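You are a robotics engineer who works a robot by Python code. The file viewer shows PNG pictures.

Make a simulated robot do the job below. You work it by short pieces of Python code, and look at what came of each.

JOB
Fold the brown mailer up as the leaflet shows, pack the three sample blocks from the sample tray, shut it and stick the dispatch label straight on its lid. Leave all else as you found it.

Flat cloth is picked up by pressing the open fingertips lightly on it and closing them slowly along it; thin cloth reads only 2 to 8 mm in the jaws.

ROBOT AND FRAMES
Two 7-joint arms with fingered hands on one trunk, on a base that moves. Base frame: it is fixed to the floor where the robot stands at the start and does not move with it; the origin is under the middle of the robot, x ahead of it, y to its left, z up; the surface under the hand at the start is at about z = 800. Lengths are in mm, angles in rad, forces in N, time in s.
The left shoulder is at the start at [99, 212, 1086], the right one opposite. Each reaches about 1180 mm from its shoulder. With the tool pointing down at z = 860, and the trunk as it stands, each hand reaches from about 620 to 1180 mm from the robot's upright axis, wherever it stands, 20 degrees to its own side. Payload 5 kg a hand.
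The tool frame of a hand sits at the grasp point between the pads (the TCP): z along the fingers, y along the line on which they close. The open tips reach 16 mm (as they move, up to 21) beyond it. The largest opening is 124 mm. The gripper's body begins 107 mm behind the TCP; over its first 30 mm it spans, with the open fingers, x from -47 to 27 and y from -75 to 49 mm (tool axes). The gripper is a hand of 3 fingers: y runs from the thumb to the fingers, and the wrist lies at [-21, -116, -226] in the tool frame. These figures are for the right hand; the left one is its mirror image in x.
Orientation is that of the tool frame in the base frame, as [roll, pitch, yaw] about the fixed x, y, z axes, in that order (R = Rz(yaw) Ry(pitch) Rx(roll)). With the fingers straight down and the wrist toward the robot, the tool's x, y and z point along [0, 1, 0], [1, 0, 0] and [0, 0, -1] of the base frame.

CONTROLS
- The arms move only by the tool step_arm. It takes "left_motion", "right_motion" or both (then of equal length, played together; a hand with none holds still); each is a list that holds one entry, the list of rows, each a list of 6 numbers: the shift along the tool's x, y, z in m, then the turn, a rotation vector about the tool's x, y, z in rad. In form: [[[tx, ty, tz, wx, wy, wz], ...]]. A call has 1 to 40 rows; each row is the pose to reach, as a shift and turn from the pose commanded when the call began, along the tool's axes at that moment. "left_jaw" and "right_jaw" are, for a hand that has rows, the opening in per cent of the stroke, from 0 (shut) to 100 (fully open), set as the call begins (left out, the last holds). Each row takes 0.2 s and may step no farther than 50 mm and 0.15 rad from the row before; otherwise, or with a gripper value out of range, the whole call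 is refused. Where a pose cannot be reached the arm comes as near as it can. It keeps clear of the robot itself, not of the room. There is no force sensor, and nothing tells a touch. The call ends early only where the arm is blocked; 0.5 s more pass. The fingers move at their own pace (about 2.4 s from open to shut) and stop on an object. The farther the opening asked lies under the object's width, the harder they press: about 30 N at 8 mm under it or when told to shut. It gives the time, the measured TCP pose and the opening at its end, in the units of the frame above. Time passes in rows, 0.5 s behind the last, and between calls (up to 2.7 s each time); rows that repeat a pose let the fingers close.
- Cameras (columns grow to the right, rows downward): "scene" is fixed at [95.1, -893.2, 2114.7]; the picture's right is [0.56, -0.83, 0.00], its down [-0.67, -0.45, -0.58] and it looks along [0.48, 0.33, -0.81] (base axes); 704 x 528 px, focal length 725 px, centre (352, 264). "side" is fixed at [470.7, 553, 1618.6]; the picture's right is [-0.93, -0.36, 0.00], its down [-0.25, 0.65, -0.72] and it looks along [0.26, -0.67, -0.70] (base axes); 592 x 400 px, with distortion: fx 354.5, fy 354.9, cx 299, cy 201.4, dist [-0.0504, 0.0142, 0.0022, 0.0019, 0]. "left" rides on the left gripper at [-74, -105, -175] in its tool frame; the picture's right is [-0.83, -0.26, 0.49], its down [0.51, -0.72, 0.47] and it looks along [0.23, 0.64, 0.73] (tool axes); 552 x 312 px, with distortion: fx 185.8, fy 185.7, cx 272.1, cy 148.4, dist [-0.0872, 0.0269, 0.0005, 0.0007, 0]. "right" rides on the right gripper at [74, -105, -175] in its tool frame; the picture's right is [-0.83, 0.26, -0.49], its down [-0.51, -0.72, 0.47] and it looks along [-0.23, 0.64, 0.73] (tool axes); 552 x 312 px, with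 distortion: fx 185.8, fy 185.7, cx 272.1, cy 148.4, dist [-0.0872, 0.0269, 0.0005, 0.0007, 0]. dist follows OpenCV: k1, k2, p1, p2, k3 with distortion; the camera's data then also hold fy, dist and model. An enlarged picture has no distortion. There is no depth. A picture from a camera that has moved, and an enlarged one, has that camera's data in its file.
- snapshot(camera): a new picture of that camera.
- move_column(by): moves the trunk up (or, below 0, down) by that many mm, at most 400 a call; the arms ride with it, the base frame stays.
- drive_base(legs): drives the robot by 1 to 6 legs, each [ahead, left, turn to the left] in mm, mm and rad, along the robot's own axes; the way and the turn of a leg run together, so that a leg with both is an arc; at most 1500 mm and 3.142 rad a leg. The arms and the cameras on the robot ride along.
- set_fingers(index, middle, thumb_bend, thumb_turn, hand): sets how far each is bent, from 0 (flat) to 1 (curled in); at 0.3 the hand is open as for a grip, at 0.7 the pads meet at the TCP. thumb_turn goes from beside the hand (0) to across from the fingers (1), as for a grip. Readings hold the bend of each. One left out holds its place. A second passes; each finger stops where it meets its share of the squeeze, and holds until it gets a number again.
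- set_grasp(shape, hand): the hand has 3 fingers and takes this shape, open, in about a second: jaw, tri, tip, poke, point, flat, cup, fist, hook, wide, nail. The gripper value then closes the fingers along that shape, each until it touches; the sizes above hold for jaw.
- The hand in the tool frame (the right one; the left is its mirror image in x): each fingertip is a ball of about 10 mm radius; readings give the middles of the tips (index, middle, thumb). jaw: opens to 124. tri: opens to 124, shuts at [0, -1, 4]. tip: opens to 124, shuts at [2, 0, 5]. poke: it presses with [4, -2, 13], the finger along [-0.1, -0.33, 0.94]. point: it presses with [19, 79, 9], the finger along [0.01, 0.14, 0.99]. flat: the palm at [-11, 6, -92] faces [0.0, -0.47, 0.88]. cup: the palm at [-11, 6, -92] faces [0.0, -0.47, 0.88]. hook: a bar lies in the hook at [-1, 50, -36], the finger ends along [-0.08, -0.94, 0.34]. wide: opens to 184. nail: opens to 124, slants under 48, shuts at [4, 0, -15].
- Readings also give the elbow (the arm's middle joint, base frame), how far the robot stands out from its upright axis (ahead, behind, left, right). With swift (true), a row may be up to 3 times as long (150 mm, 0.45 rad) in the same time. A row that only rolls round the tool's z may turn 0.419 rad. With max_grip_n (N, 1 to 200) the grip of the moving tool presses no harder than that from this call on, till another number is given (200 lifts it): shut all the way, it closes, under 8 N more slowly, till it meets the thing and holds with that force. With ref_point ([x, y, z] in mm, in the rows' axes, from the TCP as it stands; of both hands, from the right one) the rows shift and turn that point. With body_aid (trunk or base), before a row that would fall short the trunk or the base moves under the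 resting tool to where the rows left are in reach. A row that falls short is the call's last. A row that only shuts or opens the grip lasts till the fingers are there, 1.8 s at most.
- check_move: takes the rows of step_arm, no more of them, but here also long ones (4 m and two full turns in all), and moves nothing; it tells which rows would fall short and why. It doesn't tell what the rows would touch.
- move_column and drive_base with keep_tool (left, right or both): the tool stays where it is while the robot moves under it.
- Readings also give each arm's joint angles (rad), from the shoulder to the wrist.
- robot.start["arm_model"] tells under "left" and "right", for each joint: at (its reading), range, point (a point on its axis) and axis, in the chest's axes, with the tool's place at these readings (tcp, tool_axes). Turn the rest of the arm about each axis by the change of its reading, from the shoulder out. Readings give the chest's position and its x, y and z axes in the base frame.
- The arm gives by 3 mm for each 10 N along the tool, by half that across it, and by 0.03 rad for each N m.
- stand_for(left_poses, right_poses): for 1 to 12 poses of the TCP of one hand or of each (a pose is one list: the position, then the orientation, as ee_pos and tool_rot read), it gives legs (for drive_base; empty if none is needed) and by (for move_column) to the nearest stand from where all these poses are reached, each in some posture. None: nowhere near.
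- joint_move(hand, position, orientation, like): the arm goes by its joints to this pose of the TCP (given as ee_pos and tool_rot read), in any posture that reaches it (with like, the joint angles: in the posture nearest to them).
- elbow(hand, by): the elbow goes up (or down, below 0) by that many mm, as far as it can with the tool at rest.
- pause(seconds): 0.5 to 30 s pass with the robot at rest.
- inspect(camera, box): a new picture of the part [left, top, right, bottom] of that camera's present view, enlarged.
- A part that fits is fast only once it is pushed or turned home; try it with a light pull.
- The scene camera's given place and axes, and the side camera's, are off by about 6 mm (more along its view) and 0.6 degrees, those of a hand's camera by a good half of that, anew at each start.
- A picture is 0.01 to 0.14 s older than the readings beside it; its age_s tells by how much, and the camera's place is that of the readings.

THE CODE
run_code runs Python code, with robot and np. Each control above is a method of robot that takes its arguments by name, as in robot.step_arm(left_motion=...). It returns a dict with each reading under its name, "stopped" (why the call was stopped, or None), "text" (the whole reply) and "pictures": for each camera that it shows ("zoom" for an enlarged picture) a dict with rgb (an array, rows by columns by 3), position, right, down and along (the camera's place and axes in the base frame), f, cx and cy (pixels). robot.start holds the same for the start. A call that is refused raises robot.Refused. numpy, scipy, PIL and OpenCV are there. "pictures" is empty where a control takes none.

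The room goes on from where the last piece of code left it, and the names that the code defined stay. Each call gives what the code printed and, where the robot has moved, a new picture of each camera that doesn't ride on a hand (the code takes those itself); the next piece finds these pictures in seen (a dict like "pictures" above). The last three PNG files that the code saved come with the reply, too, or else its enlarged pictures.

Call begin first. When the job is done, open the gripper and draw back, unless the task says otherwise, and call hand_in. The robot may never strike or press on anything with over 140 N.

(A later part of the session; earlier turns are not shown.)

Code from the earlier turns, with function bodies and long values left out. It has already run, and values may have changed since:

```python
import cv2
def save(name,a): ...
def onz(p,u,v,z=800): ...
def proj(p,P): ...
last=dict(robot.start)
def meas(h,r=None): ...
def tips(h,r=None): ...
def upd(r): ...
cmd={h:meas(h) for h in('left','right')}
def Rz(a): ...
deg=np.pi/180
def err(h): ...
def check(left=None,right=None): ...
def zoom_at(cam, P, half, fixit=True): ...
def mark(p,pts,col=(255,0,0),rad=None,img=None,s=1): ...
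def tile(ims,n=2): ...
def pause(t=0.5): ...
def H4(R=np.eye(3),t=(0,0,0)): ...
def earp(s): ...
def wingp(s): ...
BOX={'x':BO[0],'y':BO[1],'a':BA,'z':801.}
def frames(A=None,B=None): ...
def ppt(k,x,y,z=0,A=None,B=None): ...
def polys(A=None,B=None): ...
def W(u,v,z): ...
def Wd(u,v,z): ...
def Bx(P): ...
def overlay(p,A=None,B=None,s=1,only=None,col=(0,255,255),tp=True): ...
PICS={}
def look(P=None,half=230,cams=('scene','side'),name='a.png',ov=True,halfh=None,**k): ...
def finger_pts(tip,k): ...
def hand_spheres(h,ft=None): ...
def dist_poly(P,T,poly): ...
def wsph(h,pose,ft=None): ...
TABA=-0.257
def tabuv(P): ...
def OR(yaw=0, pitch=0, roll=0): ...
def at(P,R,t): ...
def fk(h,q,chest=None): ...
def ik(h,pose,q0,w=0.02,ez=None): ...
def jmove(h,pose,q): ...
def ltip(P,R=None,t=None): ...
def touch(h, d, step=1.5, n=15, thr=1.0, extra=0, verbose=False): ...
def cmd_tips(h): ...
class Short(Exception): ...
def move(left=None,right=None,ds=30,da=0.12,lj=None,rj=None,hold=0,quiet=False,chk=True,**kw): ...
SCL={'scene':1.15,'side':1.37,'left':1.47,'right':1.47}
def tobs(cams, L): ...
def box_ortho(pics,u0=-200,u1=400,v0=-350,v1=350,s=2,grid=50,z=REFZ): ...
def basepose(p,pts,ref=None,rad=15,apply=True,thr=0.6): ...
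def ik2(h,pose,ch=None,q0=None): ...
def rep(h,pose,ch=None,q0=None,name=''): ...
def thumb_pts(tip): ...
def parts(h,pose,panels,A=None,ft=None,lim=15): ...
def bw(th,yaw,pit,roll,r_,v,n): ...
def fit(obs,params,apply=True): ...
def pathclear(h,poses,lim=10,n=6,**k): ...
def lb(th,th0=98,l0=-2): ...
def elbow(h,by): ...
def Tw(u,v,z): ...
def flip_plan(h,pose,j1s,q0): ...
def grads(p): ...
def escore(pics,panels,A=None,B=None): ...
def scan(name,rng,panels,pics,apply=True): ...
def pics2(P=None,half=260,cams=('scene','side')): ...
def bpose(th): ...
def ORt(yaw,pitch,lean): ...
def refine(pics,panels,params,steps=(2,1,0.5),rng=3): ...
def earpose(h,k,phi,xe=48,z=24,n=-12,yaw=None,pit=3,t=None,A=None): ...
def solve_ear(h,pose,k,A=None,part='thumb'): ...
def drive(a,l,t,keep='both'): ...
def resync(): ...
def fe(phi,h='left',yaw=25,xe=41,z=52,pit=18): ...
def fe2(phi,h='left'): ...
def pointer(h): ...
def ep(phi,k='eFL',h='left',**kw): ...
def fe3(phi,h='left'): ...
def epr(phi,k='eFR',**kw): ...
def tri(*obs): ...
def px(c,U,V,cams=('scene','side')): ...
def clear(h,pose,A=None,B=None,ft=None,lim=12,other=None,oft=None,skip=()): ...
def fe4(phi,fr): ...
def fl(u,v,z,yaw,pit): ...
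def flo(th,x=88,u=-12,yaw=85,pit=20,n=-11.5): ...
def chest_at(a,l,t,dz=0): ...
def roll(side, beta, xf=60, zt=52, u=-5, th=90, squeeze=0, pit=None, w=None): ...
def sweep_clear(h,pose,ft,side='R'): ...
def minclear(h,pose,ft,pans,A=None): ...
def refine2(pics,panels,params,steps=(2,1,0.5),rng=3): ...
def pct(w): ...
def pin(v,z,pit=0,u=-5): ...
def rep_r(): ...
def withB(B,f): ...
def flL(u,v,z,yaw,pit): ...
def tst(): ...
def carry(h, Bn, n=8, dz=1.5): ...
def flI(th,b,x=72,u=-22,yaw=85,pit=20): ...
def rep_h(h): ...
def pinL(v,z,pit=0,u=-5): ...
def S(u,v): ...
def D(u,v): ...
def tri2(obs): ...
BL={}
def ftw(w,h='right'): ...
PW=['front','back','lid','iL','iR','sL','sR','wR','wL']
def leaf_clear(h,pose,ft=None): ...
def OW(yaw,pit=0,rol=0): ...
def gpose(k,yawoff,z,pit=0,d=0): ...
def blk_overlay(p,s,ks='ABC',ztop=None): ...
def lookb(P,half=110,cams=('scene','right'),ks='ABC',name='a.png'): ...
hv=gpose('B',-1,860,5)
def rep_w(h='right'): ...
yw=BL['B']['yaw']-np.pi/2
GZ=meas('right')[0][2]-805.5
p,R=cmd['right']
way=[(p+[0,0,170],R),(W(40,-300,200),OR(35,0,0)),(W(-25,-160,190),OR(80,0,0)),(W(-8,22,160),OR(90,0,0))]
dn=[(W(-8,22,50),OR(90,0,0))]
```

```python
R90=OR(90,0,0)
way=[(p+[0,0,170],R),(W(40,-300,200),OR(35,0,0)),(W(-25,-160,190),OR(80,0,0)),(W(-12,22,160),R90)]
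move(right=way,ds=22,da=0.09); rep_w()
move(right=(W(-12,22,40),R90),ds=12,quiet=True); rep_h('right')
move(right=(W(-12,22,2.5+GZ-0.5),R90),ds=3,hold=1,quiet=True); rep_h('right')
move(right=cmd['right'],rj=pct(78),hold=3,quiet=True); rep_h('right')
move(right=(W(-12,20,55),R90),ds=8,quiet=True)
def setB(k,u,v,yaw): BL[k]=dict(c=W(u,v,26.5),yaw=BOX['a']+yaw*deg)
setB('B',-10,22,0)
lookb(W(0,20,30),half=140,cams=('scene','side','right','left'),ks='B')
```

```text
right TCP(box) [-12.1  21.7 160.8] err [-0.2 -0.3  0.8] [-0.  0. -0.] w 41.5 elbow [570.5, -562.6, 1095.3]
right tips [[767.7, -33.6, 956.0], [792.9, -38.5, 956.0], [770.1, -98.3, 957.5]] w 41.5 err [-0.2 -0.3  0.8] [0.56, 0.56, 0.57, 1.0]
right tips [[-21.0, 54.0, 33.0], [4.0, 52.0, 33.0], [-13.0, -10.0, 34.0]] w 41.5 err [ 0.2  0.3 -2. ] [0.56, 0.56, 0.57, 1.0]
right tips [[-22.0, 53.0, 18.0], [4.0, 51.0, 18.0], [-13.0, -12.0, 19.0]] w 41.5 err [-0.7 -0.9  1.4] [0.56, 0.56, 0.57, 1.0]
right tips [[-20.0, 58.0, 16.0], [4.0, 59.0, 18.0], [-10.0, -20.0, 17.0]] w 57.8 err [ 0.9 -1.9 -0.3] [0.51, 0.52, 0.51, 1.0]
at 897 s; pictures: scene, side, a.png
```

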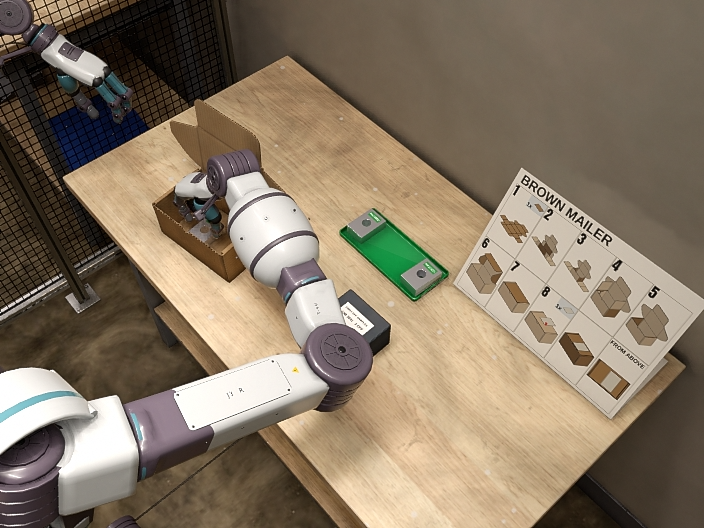

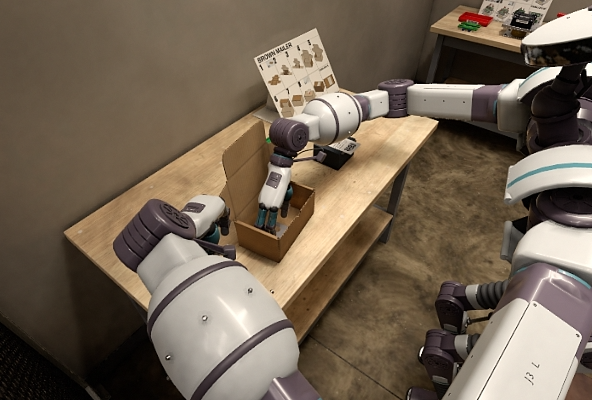

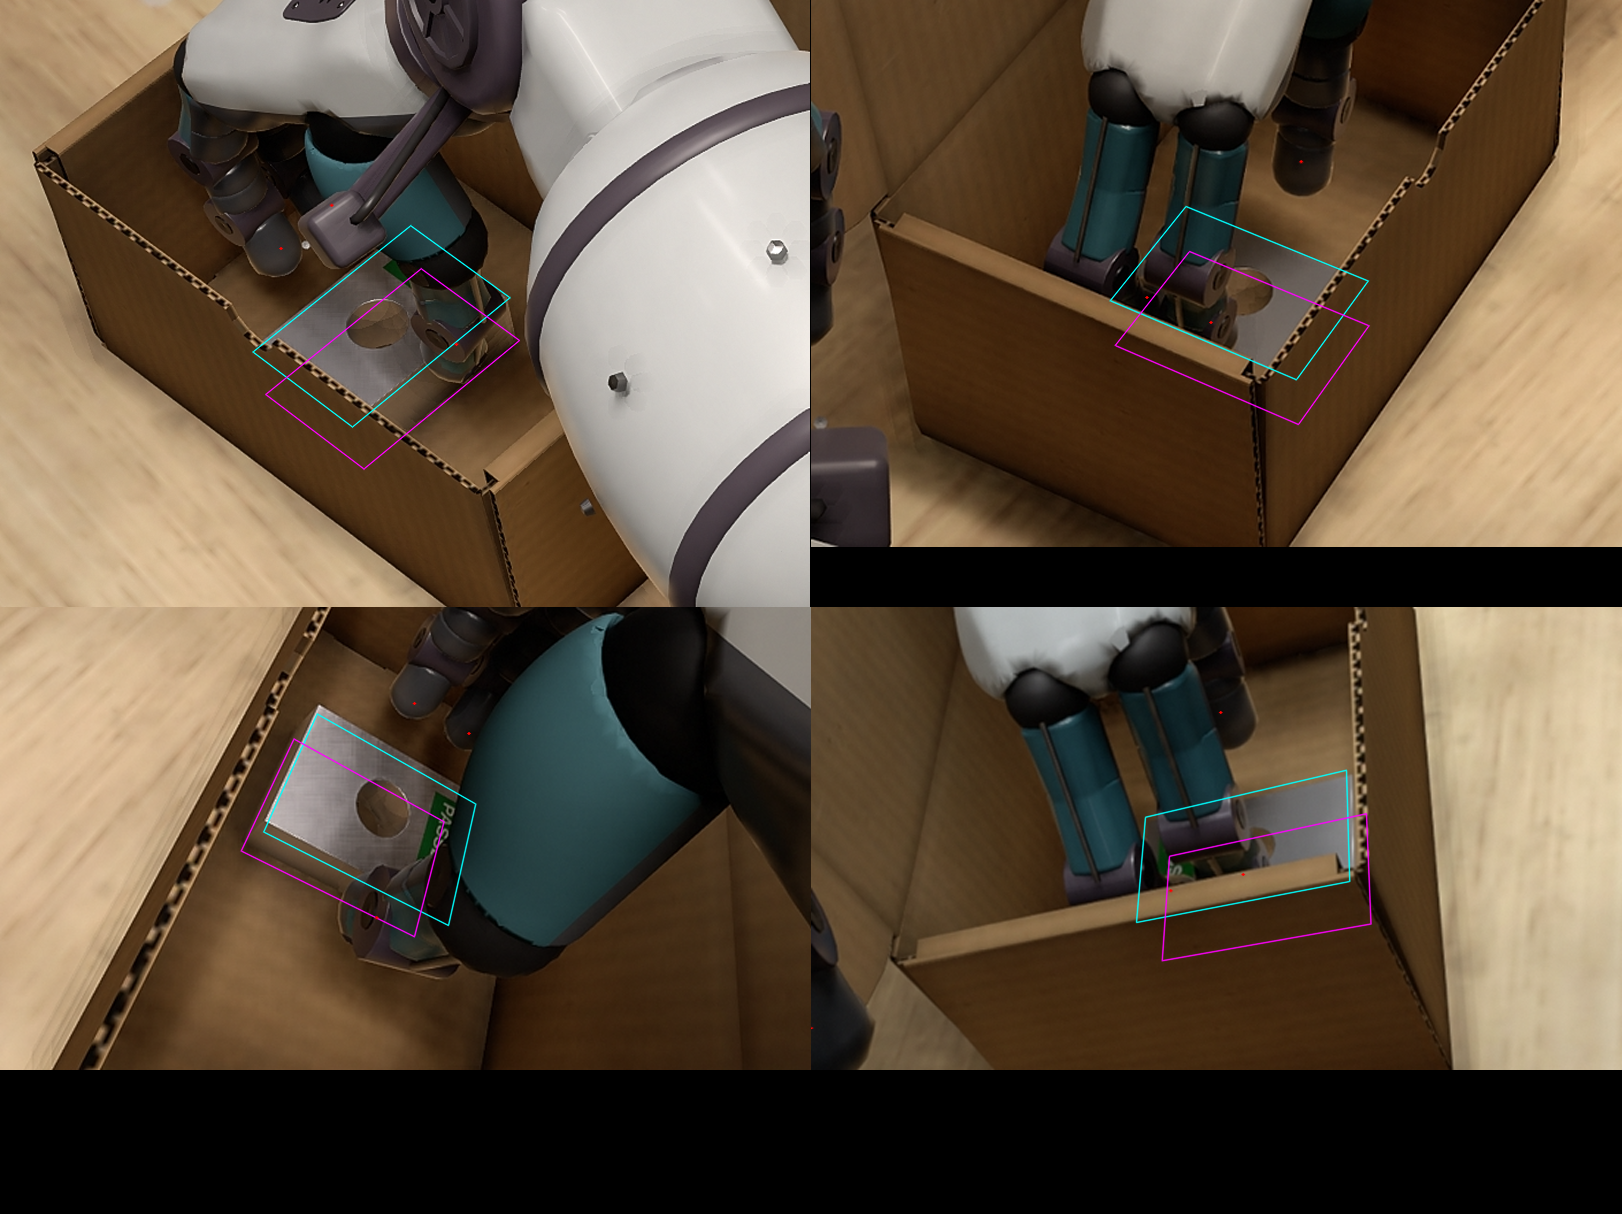

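```python
setB('B',-12,26,0)
move(right=(W(-12,0,62),R90),ds=10,rj=3,hold=6,quiet=True)
s1=(W(-15,-34,62),R90); s2=(W(-15,-34,25),R90); s3=(W(-15,5,25),R90)
pathclear('right',[s1,s2,s3],lim=6)
def blk_clear(h,pose,k,ft=None):
    C,Rr,N=wsph(h,pose,ft); L=(C-BL[k]['c'])@Rz(BL[k]['yaw'])+[0,0,12]
    d=np.linalg.norm(np.maximum(np.abs(L)-[37,25,12],0),axis=1)-Rr; return round(d.min(),1),N[d.argmin()]
print(blk_clear('right',s2,'B'))
```

```text
right path: clear
(np.float64(7.4), np.str_('middle2'))
at 899 s; pictures: scene, side
```

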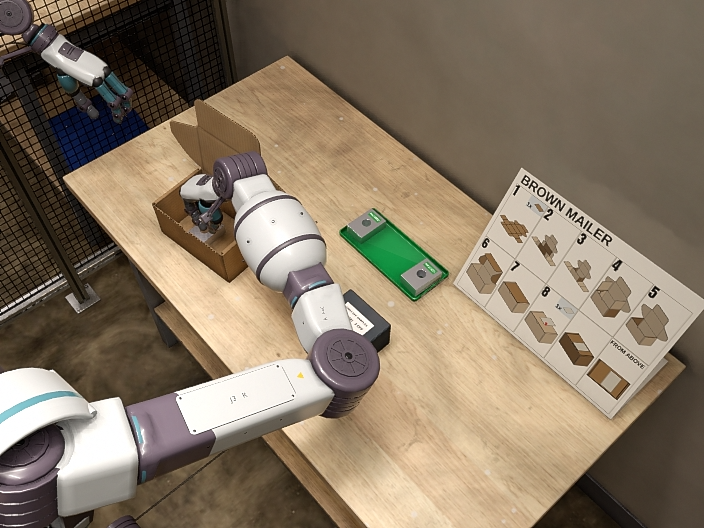

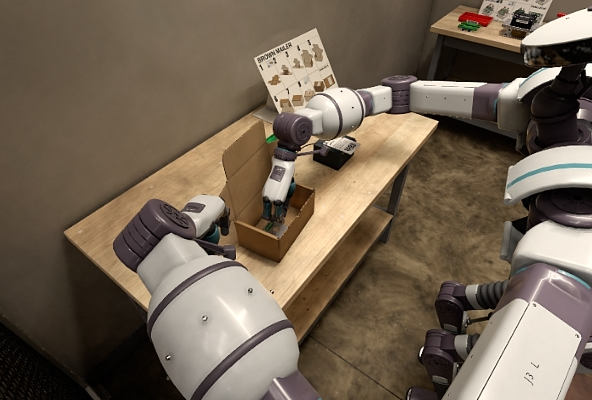

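```python
move(right=[s1,s2],ds=8,quiet=True)
move(right=(W(-15,2,25),R90),ds=4,quiet=True); rep_h('right')
move(right=(W(-15,-8,25),R90),ds=5,quiet=True)
setB('B',-12,55,0)
def lookall(P=None,half=150,cams=('scene','side','right','left'),ks='',name='a.png',only=('base','front','iL','iR','back')):
    ims=[]; P=W(0,0,30) if P is None else P
    for c in cams:
        PICS[c]=zoom_at(c,P,half); s=SCL[c]; im=overlay(PICS[c],s=s,only=only,col=(0,255,0))
        for k in ks:
            Rb=Rz(BL[k]['yaw']); Q=np.array([BL[k]['c']+Rb@[a*37,b*25,0] for a,b in((1,1),(1,-1),(-1,-1),(-1,1))]); uv=(proj(PICS[c],Q)+.5)*s-.5
            cv2.polylines(im,[(uv*4).astype(np.int32)],True,(0,255,255),1,cv2.LINE_AA,2)
        ims.append(im)
    save(name,tile(ims))
lookall(W(0,30,30),ks='B')
```

```text
right tips [[-23.0, 12.0, 25.0], [1.0, 14.0, 25.0], [-15.0, -12.0, 26.0]] w 3.0 err [-0.1 -1.2  5.7] [0.69, 0.67, 0.69, 1.0]
at 905 s; pictures: scene, side, a.png
```

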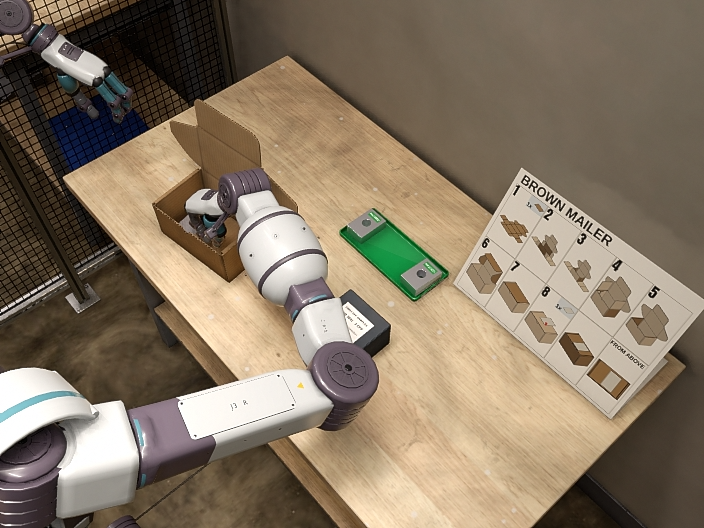

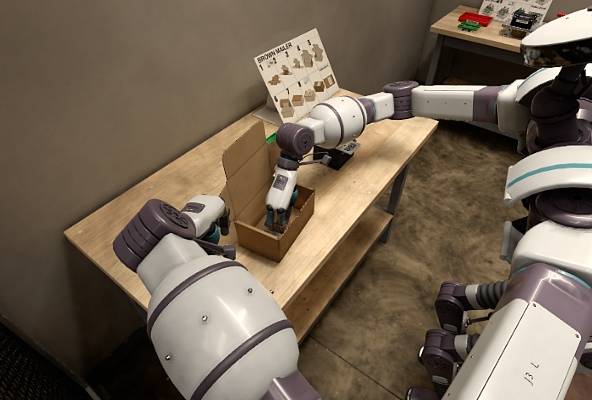

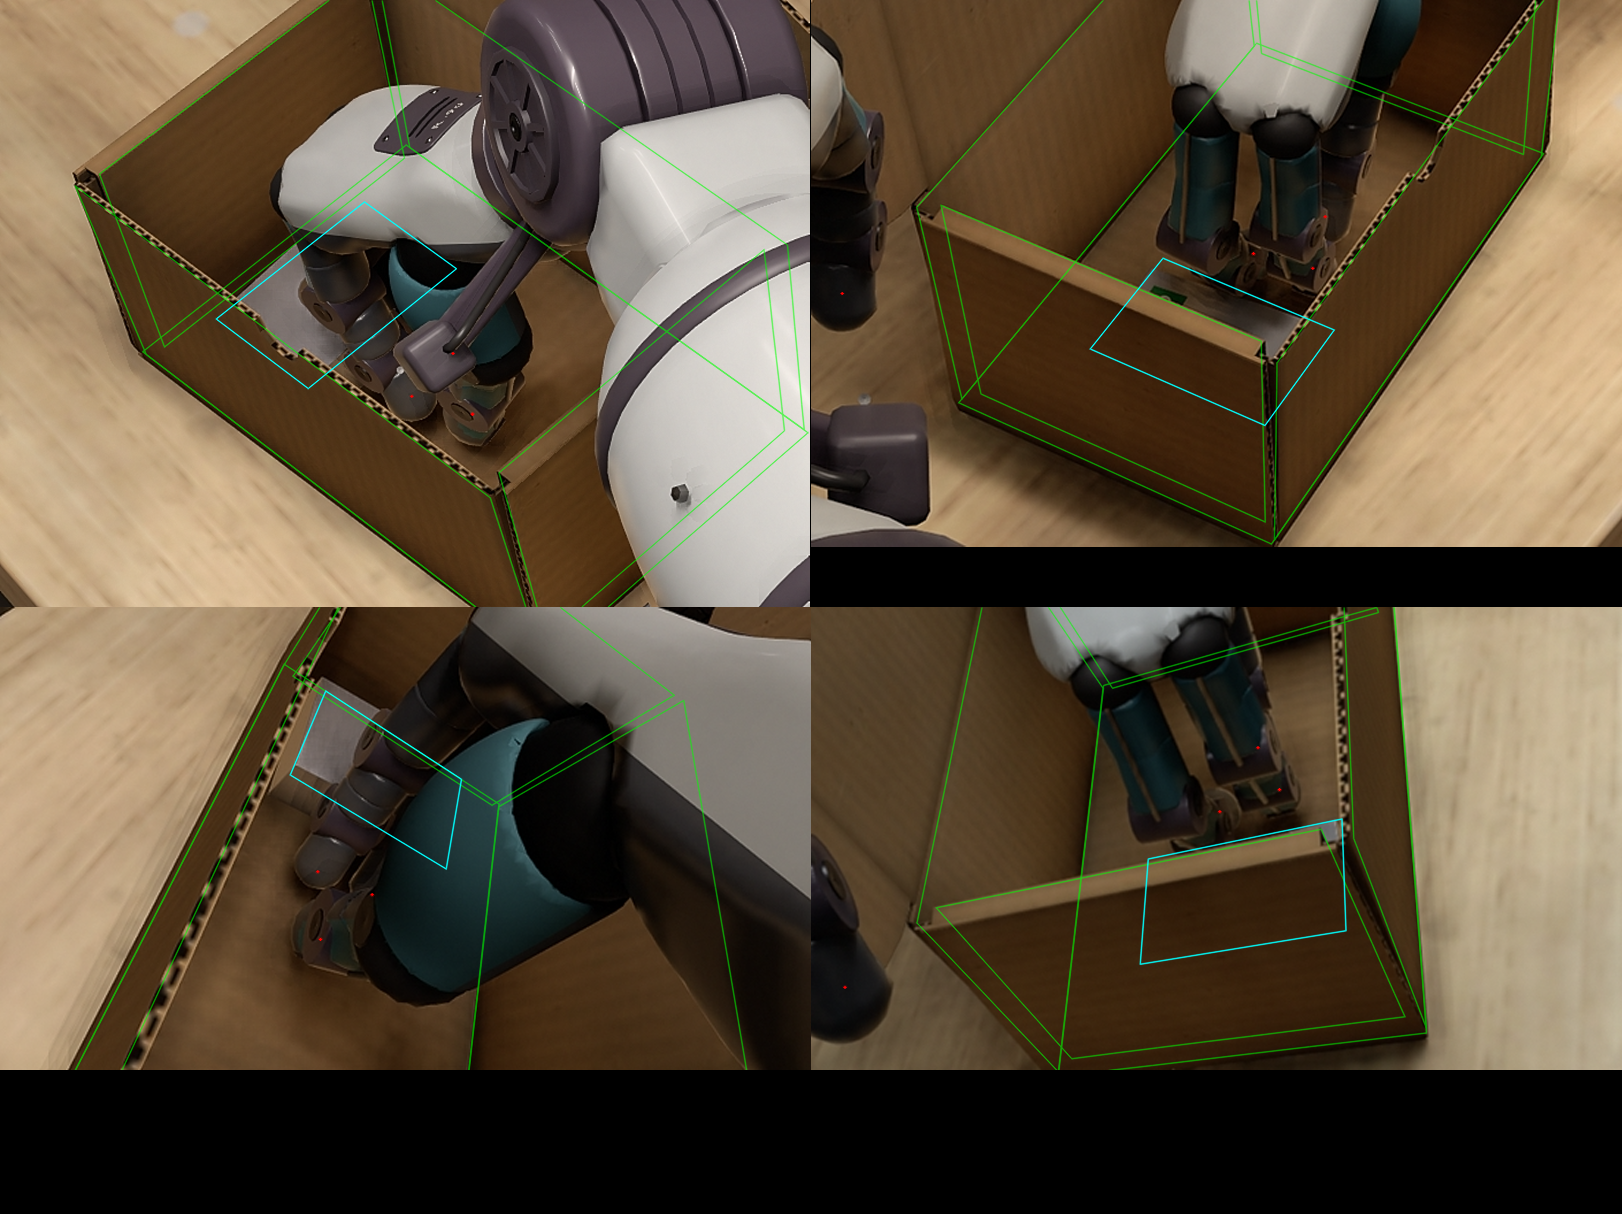

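```python
move(right=[(W(-15,-8,150),R90),(W(-25,-160,190),OR(85,0,0)),(W(40,-320,200),OR(85,0,0))],ds=25)
lookall(W(0,0,30),half=170,cams=('scene','side','left'),ks='B')
pics=[PICS[c] for c in ('scene','side','left')]
refine2(pics,['front','oL','iL','back','oR','iR'],['x','y','a','front','back'],steps=(1,0.5))
```

```text
right TCP(box) [  40.1 -322.5  200.3] err [-0.3 -2.5  0.3] [ 0. -0. -0.] w 3.1 elbow [410.5, -756.4, 1122.3]
{'x': 781.845, 'y': -86.727, 'a': -0.118, 'front': 88.0, 'back': 87.0}
at 910 s; pictures: scene, side, a.png
```

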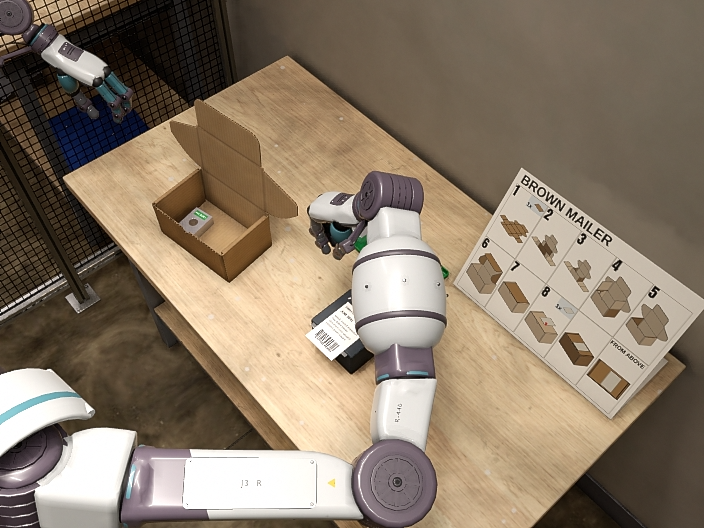

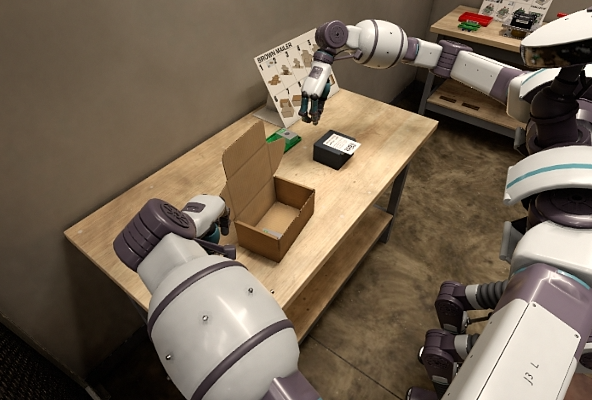

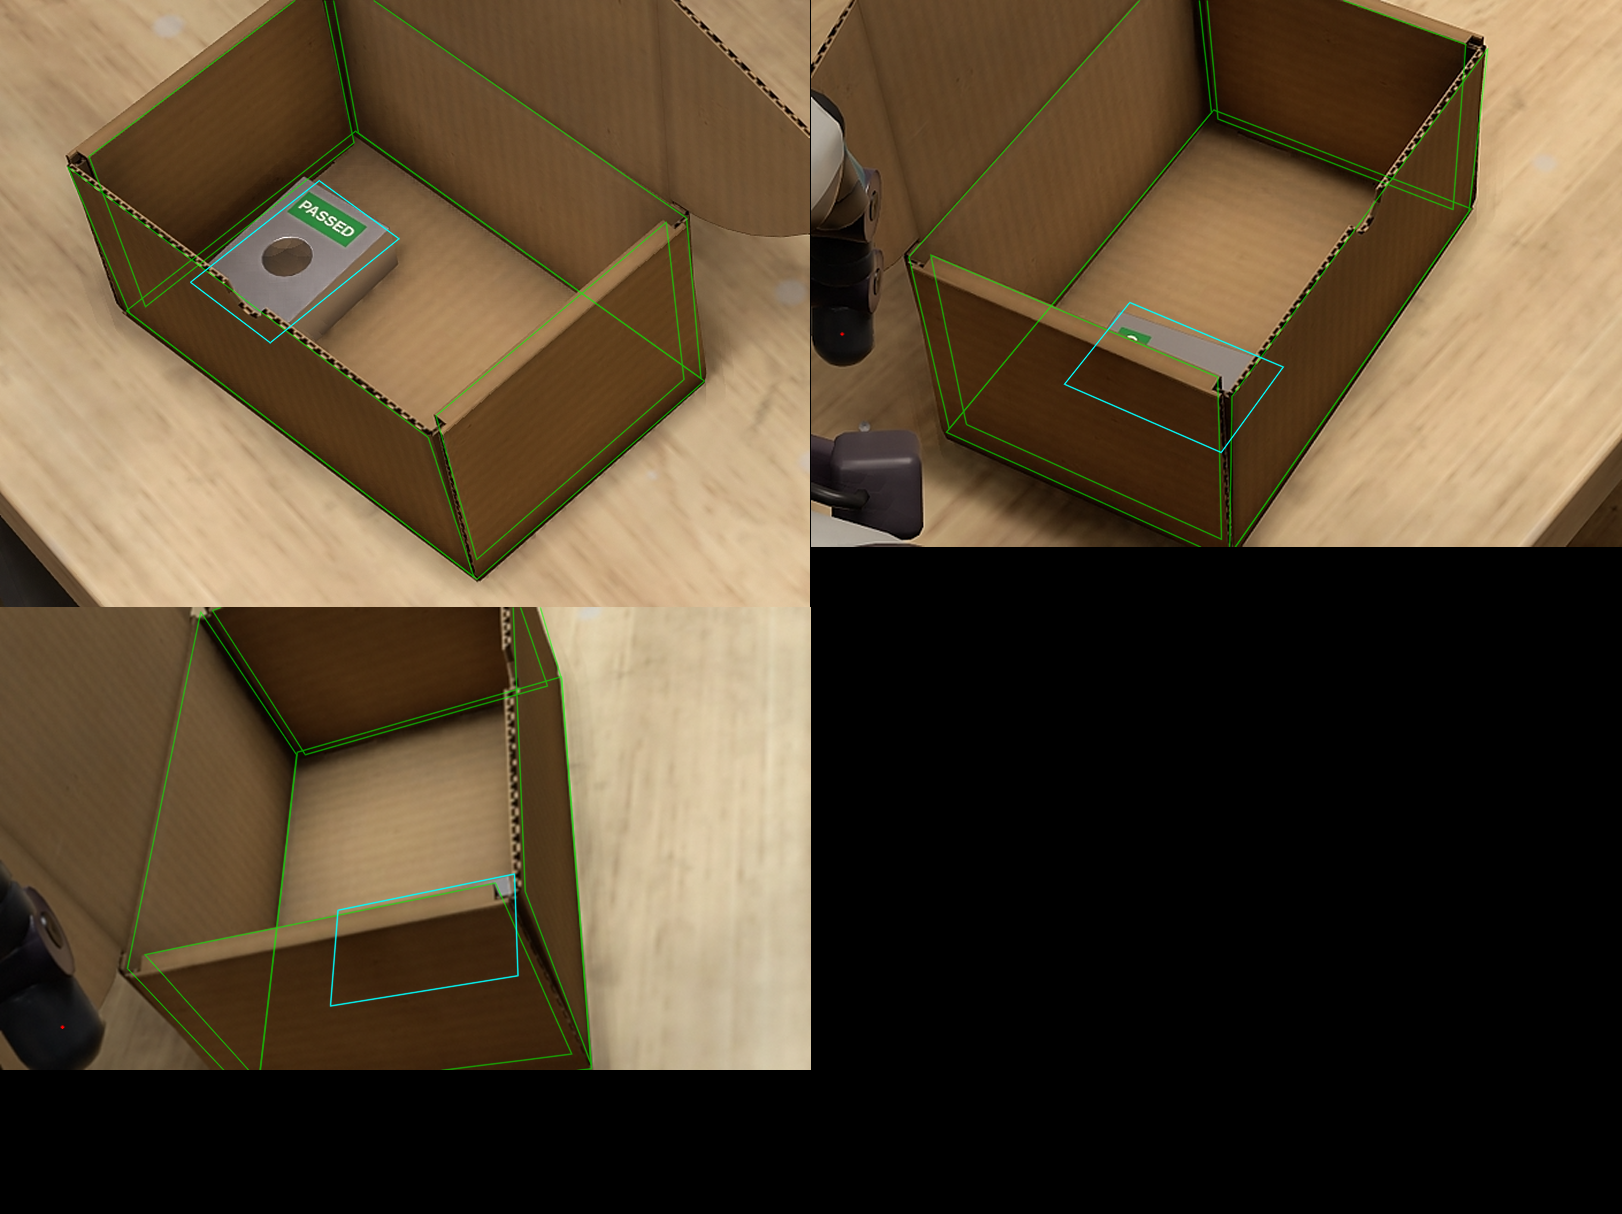

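```python
ps_=PICS['scene']; pd_=PICS['side']; pl_=PICS['left']
print('B corners',[Bx(onz(ps_,*S(*c),826.5)).round(1) for c in ((304,177),(388,228),(287,257),(305,306))])
print('left foot',[Bx(onz(ps_,*S(*c),802.5)).round(1) for c in ((354,146),(335,163),(240,240))])
print('right foot',[Bx(onz(pd_,*D(*c),802.5)).round(1) for c in ((1217,125),(1300,160),(1370,190))])
def L_(u,v): return ((u+.5)/1.47-.5,(v-607+.5)/1.47-.5)
print('right foot',[Bx(onz(pl_,*L_(*c),802.5)).round(1) for c in ((305,768),(400,742),(500,712))])
ims=[cv2.resize(zoom_at(c,W(10,v,5),75)['rgb'],None,fx=s,fy=s,interpolation=cv2.INTER_CUBIC) for c,v,s in (('scene',90,1.15),('left',-102,1.47))]
save('b.png',tile([np.clip((i/255.)**0.55*255,0,255).astype(np.uint8) for i in ims]))
```

```text
B corners [array([23.4, 83.8, 26.5]), array([27. , 35.1, 26.5]), array([-11.9,  56.4,  26.5]), array([-25.2,  30.9,  26.5])]
left foot [array([61.4, 98.1,  2.5]), array([49.1, 97.3,  2.5]), array([-7.9, 96.7,  2.5])]
right foot [array([  59.8, -101.7,    2.5]), array([ 14.9, -99.8,   2.5]), array([-22.2, -97.9,   2.5])]
right foot [array([ 60.8, -95.2,   2.5]), array([ 10.1, -94.6,   2.5]), array([-38.6, -95.9,   2.5])]
at 910 s; pictures: b.png
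```

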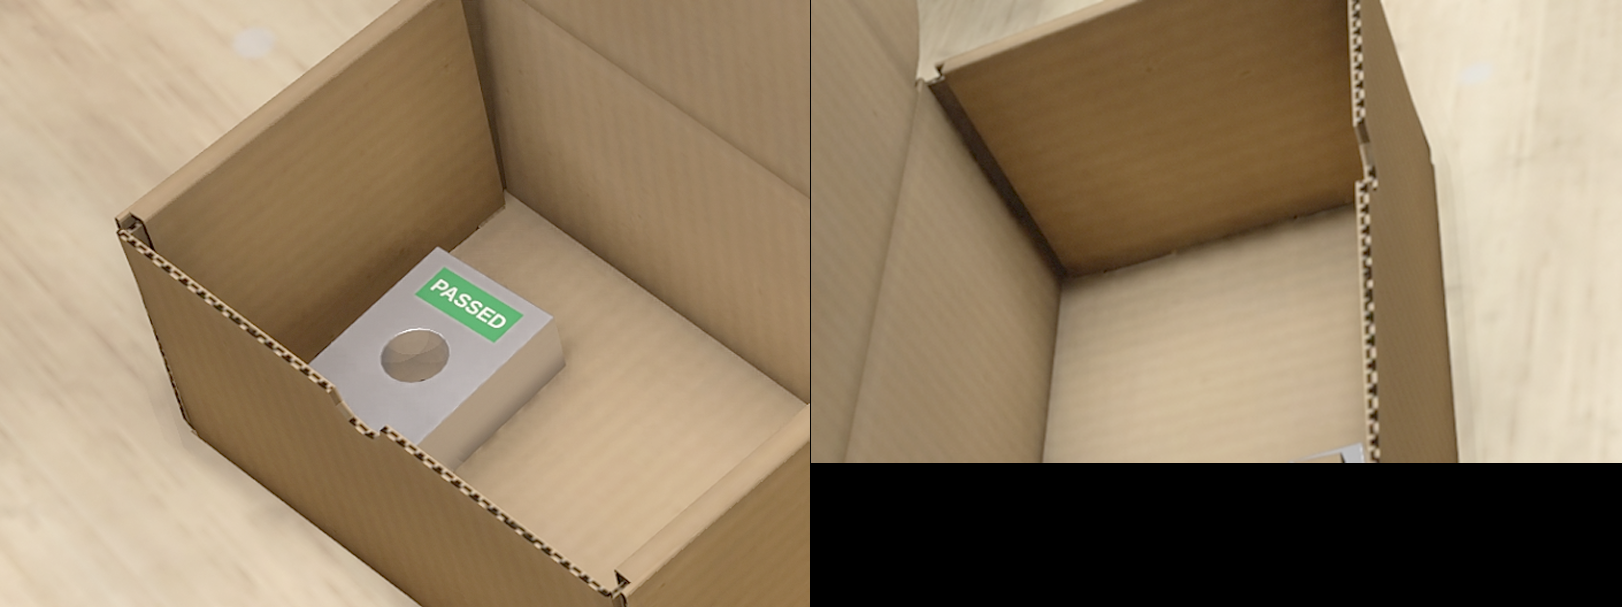

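```python
setB('B',-12,56.4,4.5)
upd(robot.set_grasp(shape='poke',hand='right')); pause(3)
print(last['right_fingertips'],last['right_bend'])
TI=np.array(last['right_fingertips'][0])
def pk(P,R): return at(P,R,TI)
for yaw in (0,30,60):
    for v in (56,66,-22,-66):
        ps=pk(W(-10,v,28),OR(yaw,0,0)); print(yaw,v,clear('right',ps,lim=12))
RT=OW(TABA+0.3,10)
for k in 'AC': print(k,leaf_clear('right',pk(BL[k]['c']+[0,0,1],RT)))
print(check(right=[pk(BL['A']['c']+[0,0,60],RT),pk(BL['A']['c'],RT),pk(BL['C']['c'],RT)]))
```

```text
[[4.4, 0.4, 3.9], [-12.4, -3.6, -56.7], [7.9, -4.6, -49.7]] [0.71, 0.93, 1.0, 1.0]
0 56 front:thumb1:-16
0 66 front:thumb1:-16
0 -22 front:thumb1:-16
0 -66 front:thumb1:-16 eFR:middle2:10 eBR:middle1:7 oR:middle1:9 sR:middle1:4 iR:middle1:4
30 56 front:thumb1:-12
30 66 front:thumb1:-12 sL:index1:9 iL:index1:9
30 -22 front:thumb1:-12
30 -66 front:thumb1:-12 eFR:thumb1:-4 oR:thumb1:-1 sR:thumb1:-6 iR:thumb1:-6
60 56 front:thumb1:9 sL:index1:8 iL:index1:8
60 66 front:thumb1:9 eFL:index1:8 eBL:middle1:2 oL:index1:4 sL:index1:-2 iL:index1:-2
60 -22 front:thumb1:9
60 -66 front:thumb1:10 eFR:thumb2:-12 oR:thumb2:-13 sR:thumb1:-11 iR:thumb2:-11
A (221, np.str_('middle2'))
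C (65, np.str_('middle1'))
every row is in reach
right fingertips at the last pose, as now bent (base frame): [[936.0, -536.0, 830.0], [921.0, -554.0, 889.0], [922.0, -533.0, 882.0]]
at 914 s; pictures: scene, side
```

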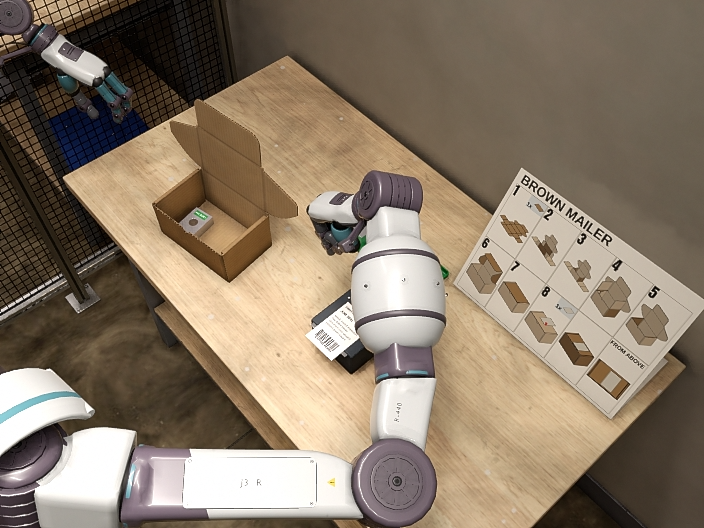

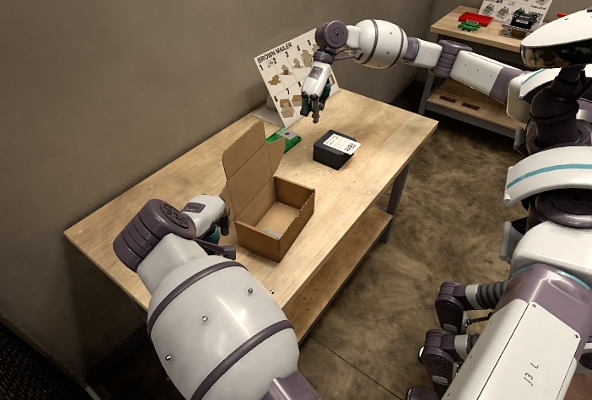

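```python
for vs in ((56,66),(-22,-66)):
    res=[]
    for yaw in (-20,0,15,30,45,60):
        for pit in (-20,-14,-8,0):
            for ro in (-12,0,12):
                res.append((round(min(minclear('right',pk(W(-11,v,28),OR(yaw,pit,ro)),None,PW+['tuck']) for v in vs),1),yaw,pit,ro))
    print(vs,sorted(res)[::-1][:5])
def drag(k,Q,R,depth=-2,hover=45,show=False):
    c=BL[k]['c']; Q=np.r_[Q[:2],c[2]]
    move(right=pk(c+[0,0,14],R),ds=10,quiet=True)
    move(right=pk(c+[0,0,-depth],R),ds=3,hold=1,quiet=True); print('in',(tips('right')[0]-c).round(1),err('right')[0].round(1))
    d=(Q-c)/np.linalg.norm(Q-c)
    move(right=pk(Q+d*1.5+[0,0,-depth],R),ds=4,hold=1,quiet=True); print('end',(tips('right')[0]-Q).round(1),err('right')[0].round(1))
    move(right=[pk(Q+[0,0,-depth],R),pk(Q+[0,0,hover],R)],ds=6,quiet=True); BL[k]['c']=Q
move(right=[pk(BL['A']['c']+[0,0,110],RT),pk(BL['A']['c']+[0,0,45],RT)],ds=25)
drag('A',Tw(294,-320,0),RT)
move(right=pk(BL['C']['c']+[0,0,45],RT),ds=25)
drag('C',Tw(293,-433,0),RT)
move(right=pk(BL['C']['c']+Wd(-130,40,170),RT),ds=25)
lookb((BL['A']['c']+BL['C']['c'])/2,half=150,cams=('scene','right'),ks='AC')
```

```text
(56, 66) [(np.float64(10.1), -20, -20, 12), (np.float64(6.3), 45, 0, 12), (np.float64(4.4), -20, -20, 0), (np.float64(4.2), 30, -8, 12), (np.float64(4.2), 15, -14, 0)]
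(-22, -66) [(np.float64(5.9), 45, -20, -12), (np.float64(5.8), 30, -20, -12), (np.float64(5.3), 60, -20, -12), (np.float64(4.8), 30, -14, 0), (np.float64(4.3), 45, -20, 0)]
right TCP(box) [ 237.4 -253.6   77.4] err [-0.6 -1.2 -0.9] [-0.  0.  0.] w 0.2 elbow [489.9, -664.2, 1057.1]
in [ 0.1 -0.7  2.1] [ 0.1 -0.7  0.1]
end [ 0.1 -0.5  3.5] [0.2 0.7 0.9]
right TCP(box) [ 204.1 -433.3   78.7] err [-0.8 -1.1  0.4] [-0.  0.  0.] w 0.2 elbow [384.4, -761.8, 1085.3]
in [ 1.4 -0.3  2.8] [ 1.1 -0.6  0.2]
end [1.3 0.5 2.1] [ 0.7 -0.1  0.4]
right TCP(box) [  85.8 -356.8  203.3] err [ 1.  -0.4  0. ] [-0. -0.  0.] w 0.2 elbow [360.3, -785.2, 1125.5]
at 935 s; pictures: scene, side, a.png
```

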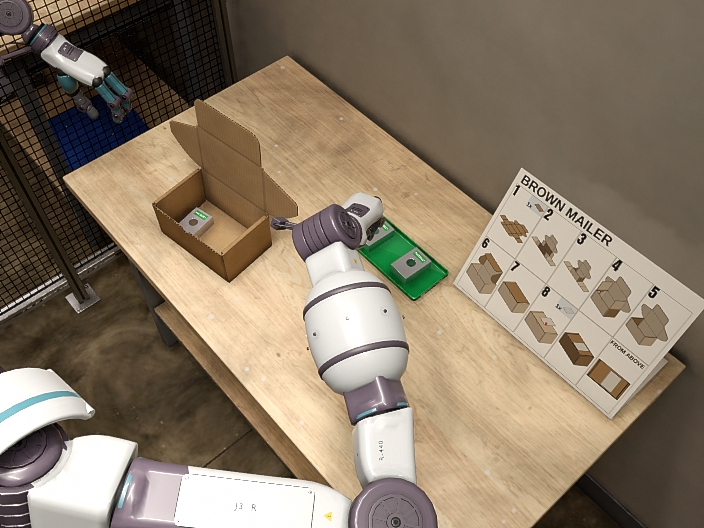

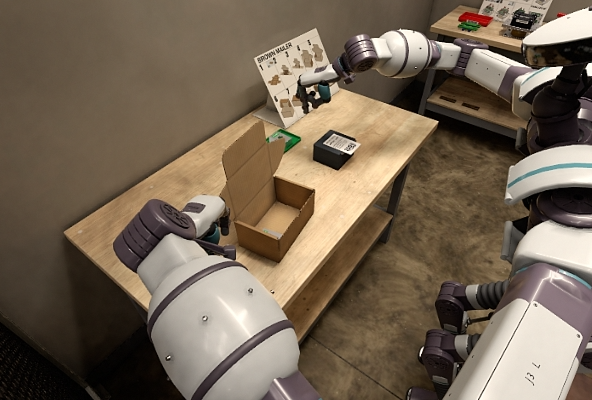

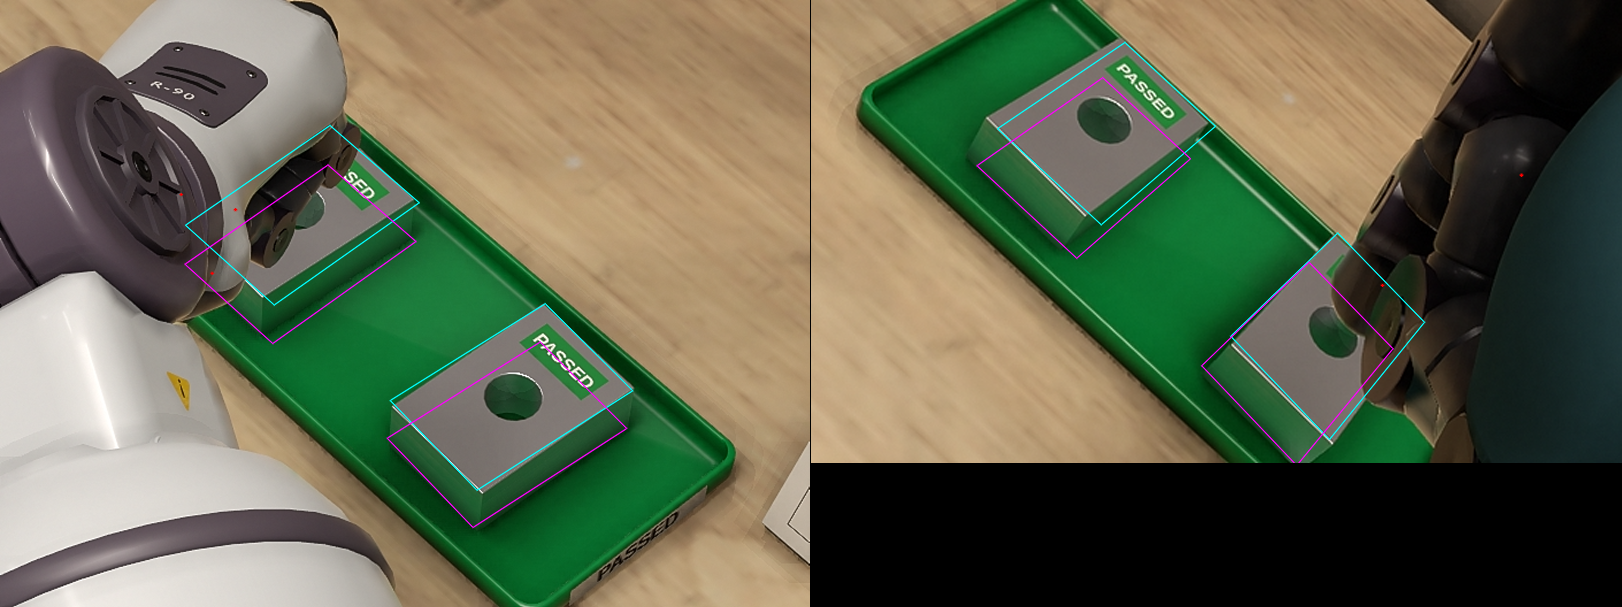

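```python
def Rr_(u,v): return ((u-811+.5)/1.47-.5,(v+.5)/1.47-.5)
def setfrom(k,P):
    P=np.array(P); d=(P[1]-P[0]+P[2]-P[3])/2; e=(P[2]-P[1]+P[3]-P[0])/2
    BL[k]=dict(c=P.mean(0),yaw=np.arctan2(d[1],d[0])); print(k,P.mean(0).round(1),np.linalg.norm(d).round(1),np.linalg.norm(e).round(1),np.degrees(BL[k]['yaw']).round(1),tabuv(P.mean(0)))
setfrom('A',[onz(PICS['right'],*Rr_(*c),829.5) for c in ((987,119),(1116,43),(1208,125),(1086,215))])
setfrom('C',[onz(PICS['scene'],*S(*c),829.5) for c in ((391,405),(547,305),(633,391),(483,492))])
RB=OR(45,-2,10); c=BL['B']['c']
way=[pk(W(20,-280,200),OR(30,0,0)),pk(W(-15,-100,190),OR(45,0,5)),pk(W(-12,50,150),RB),pk(c+[0,0,45],RB)]
pathclear('right',way,lim=8); print(clear('right',pk(W(-9,66,28),RB)))
move(right=way,ds=22)
drag('B',W(-9,64.5,0),RB)
move(right=[pk(W(-12,50,150),RB),pk(W(-15,-100,190),OR(55,0,5)),pk(W(40,-300,200),OR(75,0,0))],ds=25)
lookall(W(0,0,30),half=150,cams=('scene','side'),ks='B')
```

```text
A [ 978.2 -388.2  829.5] 71.8 49.3 -18.4 [[ 292.22 -316.3 ]]
C [ 948.9 -502.6  829.5] 74.0 49.7 -18.8 [[ 292.94 -434.38]]
right path: clear
front:thumb1:10 sL:index1:10 iL:index1:10
right TCP(box) [-7.8 53.5 75.3] err [0.9 0.7 0.7] [-0. -0. -0.] w 0.2 elbow [558.0, -552.3, 1045.1]
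in [ 0.3 -2.2  1.7] [-0.2 -1.6  0.1]
end [-0.5  0.3  2.8] [-0.7 -1.3  0.7]
right TCP(box) [  44.3 -302.7  204.7] err [ 0.  -1.1  0.8] [ 0. -0. -0.] w 0.2 elbow [414.8, -752.9, 1115.8]
at 951 s; pictures: scene, side, a.png
```

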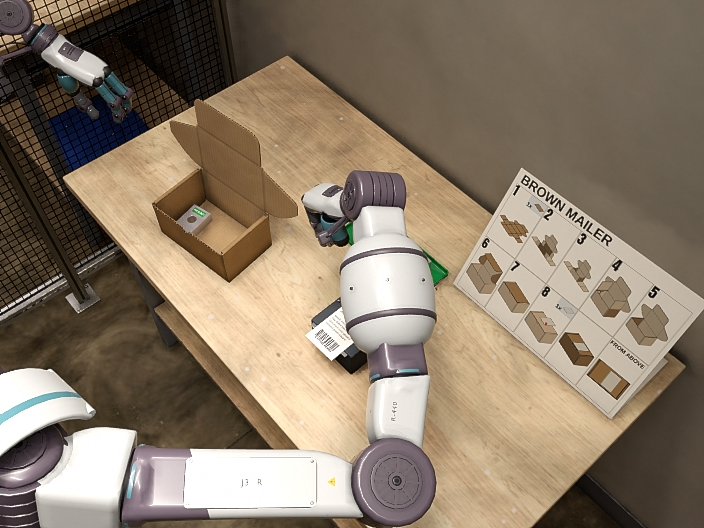

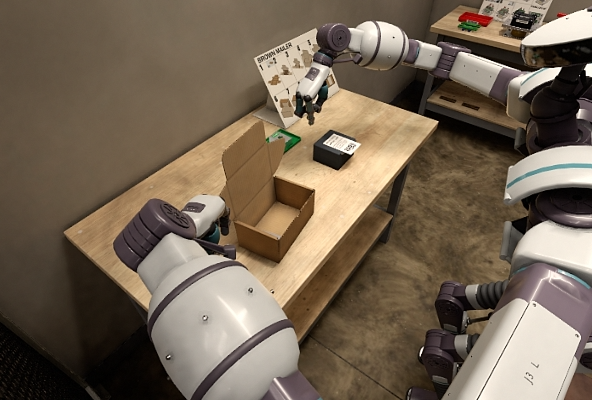

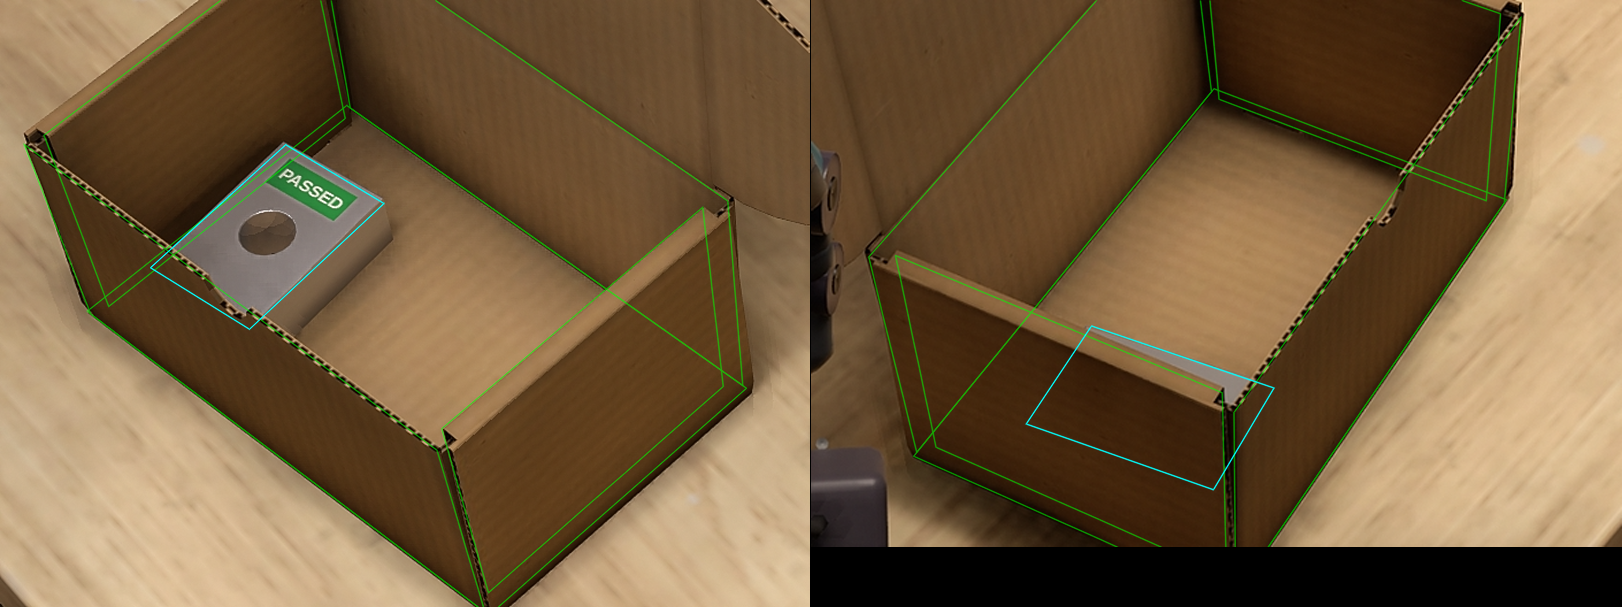

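```python
setB('B',-9,65.5,5)
upd(robot.set_grasp(shape='jaw',hand='right')); pause(2.5)
hv=gpose('A',1,860,0)
print(check(right=[(hv[0]+[0,0,90],hv[1]),hv,gpose('A',1,820,0)]))
move(right=[(hv[0]+[0,0,90],hv[1]),hv],ds=25,rj=pct(80))
print(last['right_fingertips'],last['right_joint angles'])
lookb(BL['A']['c'],cams=('scene','right'),ks='AC')
```

```text
every row is in reach
right fingertips at the last pose, as now bent (base frame): [[990.0, -318.0, 821.0], [1013.0, -325.0, 820.0], [953.0, -456.0, 823.0]]
right TCP(box) [ 229.7 -277.    65.4] err [ 1.  -1.2  1.2] [-0.  0.  0.] w 58.9 elbow [535.2, -620.2, 1074.4]
[[8.4, 38.8, 4.4], [-16.2, 39.4, 5.1], [0.1, -40.6, 4.3]] [1.77, 0.511, -1.143, 1.037, 1.719, -1.258, -0.981]
at 957 s; pictures: scene, side, a.png
```

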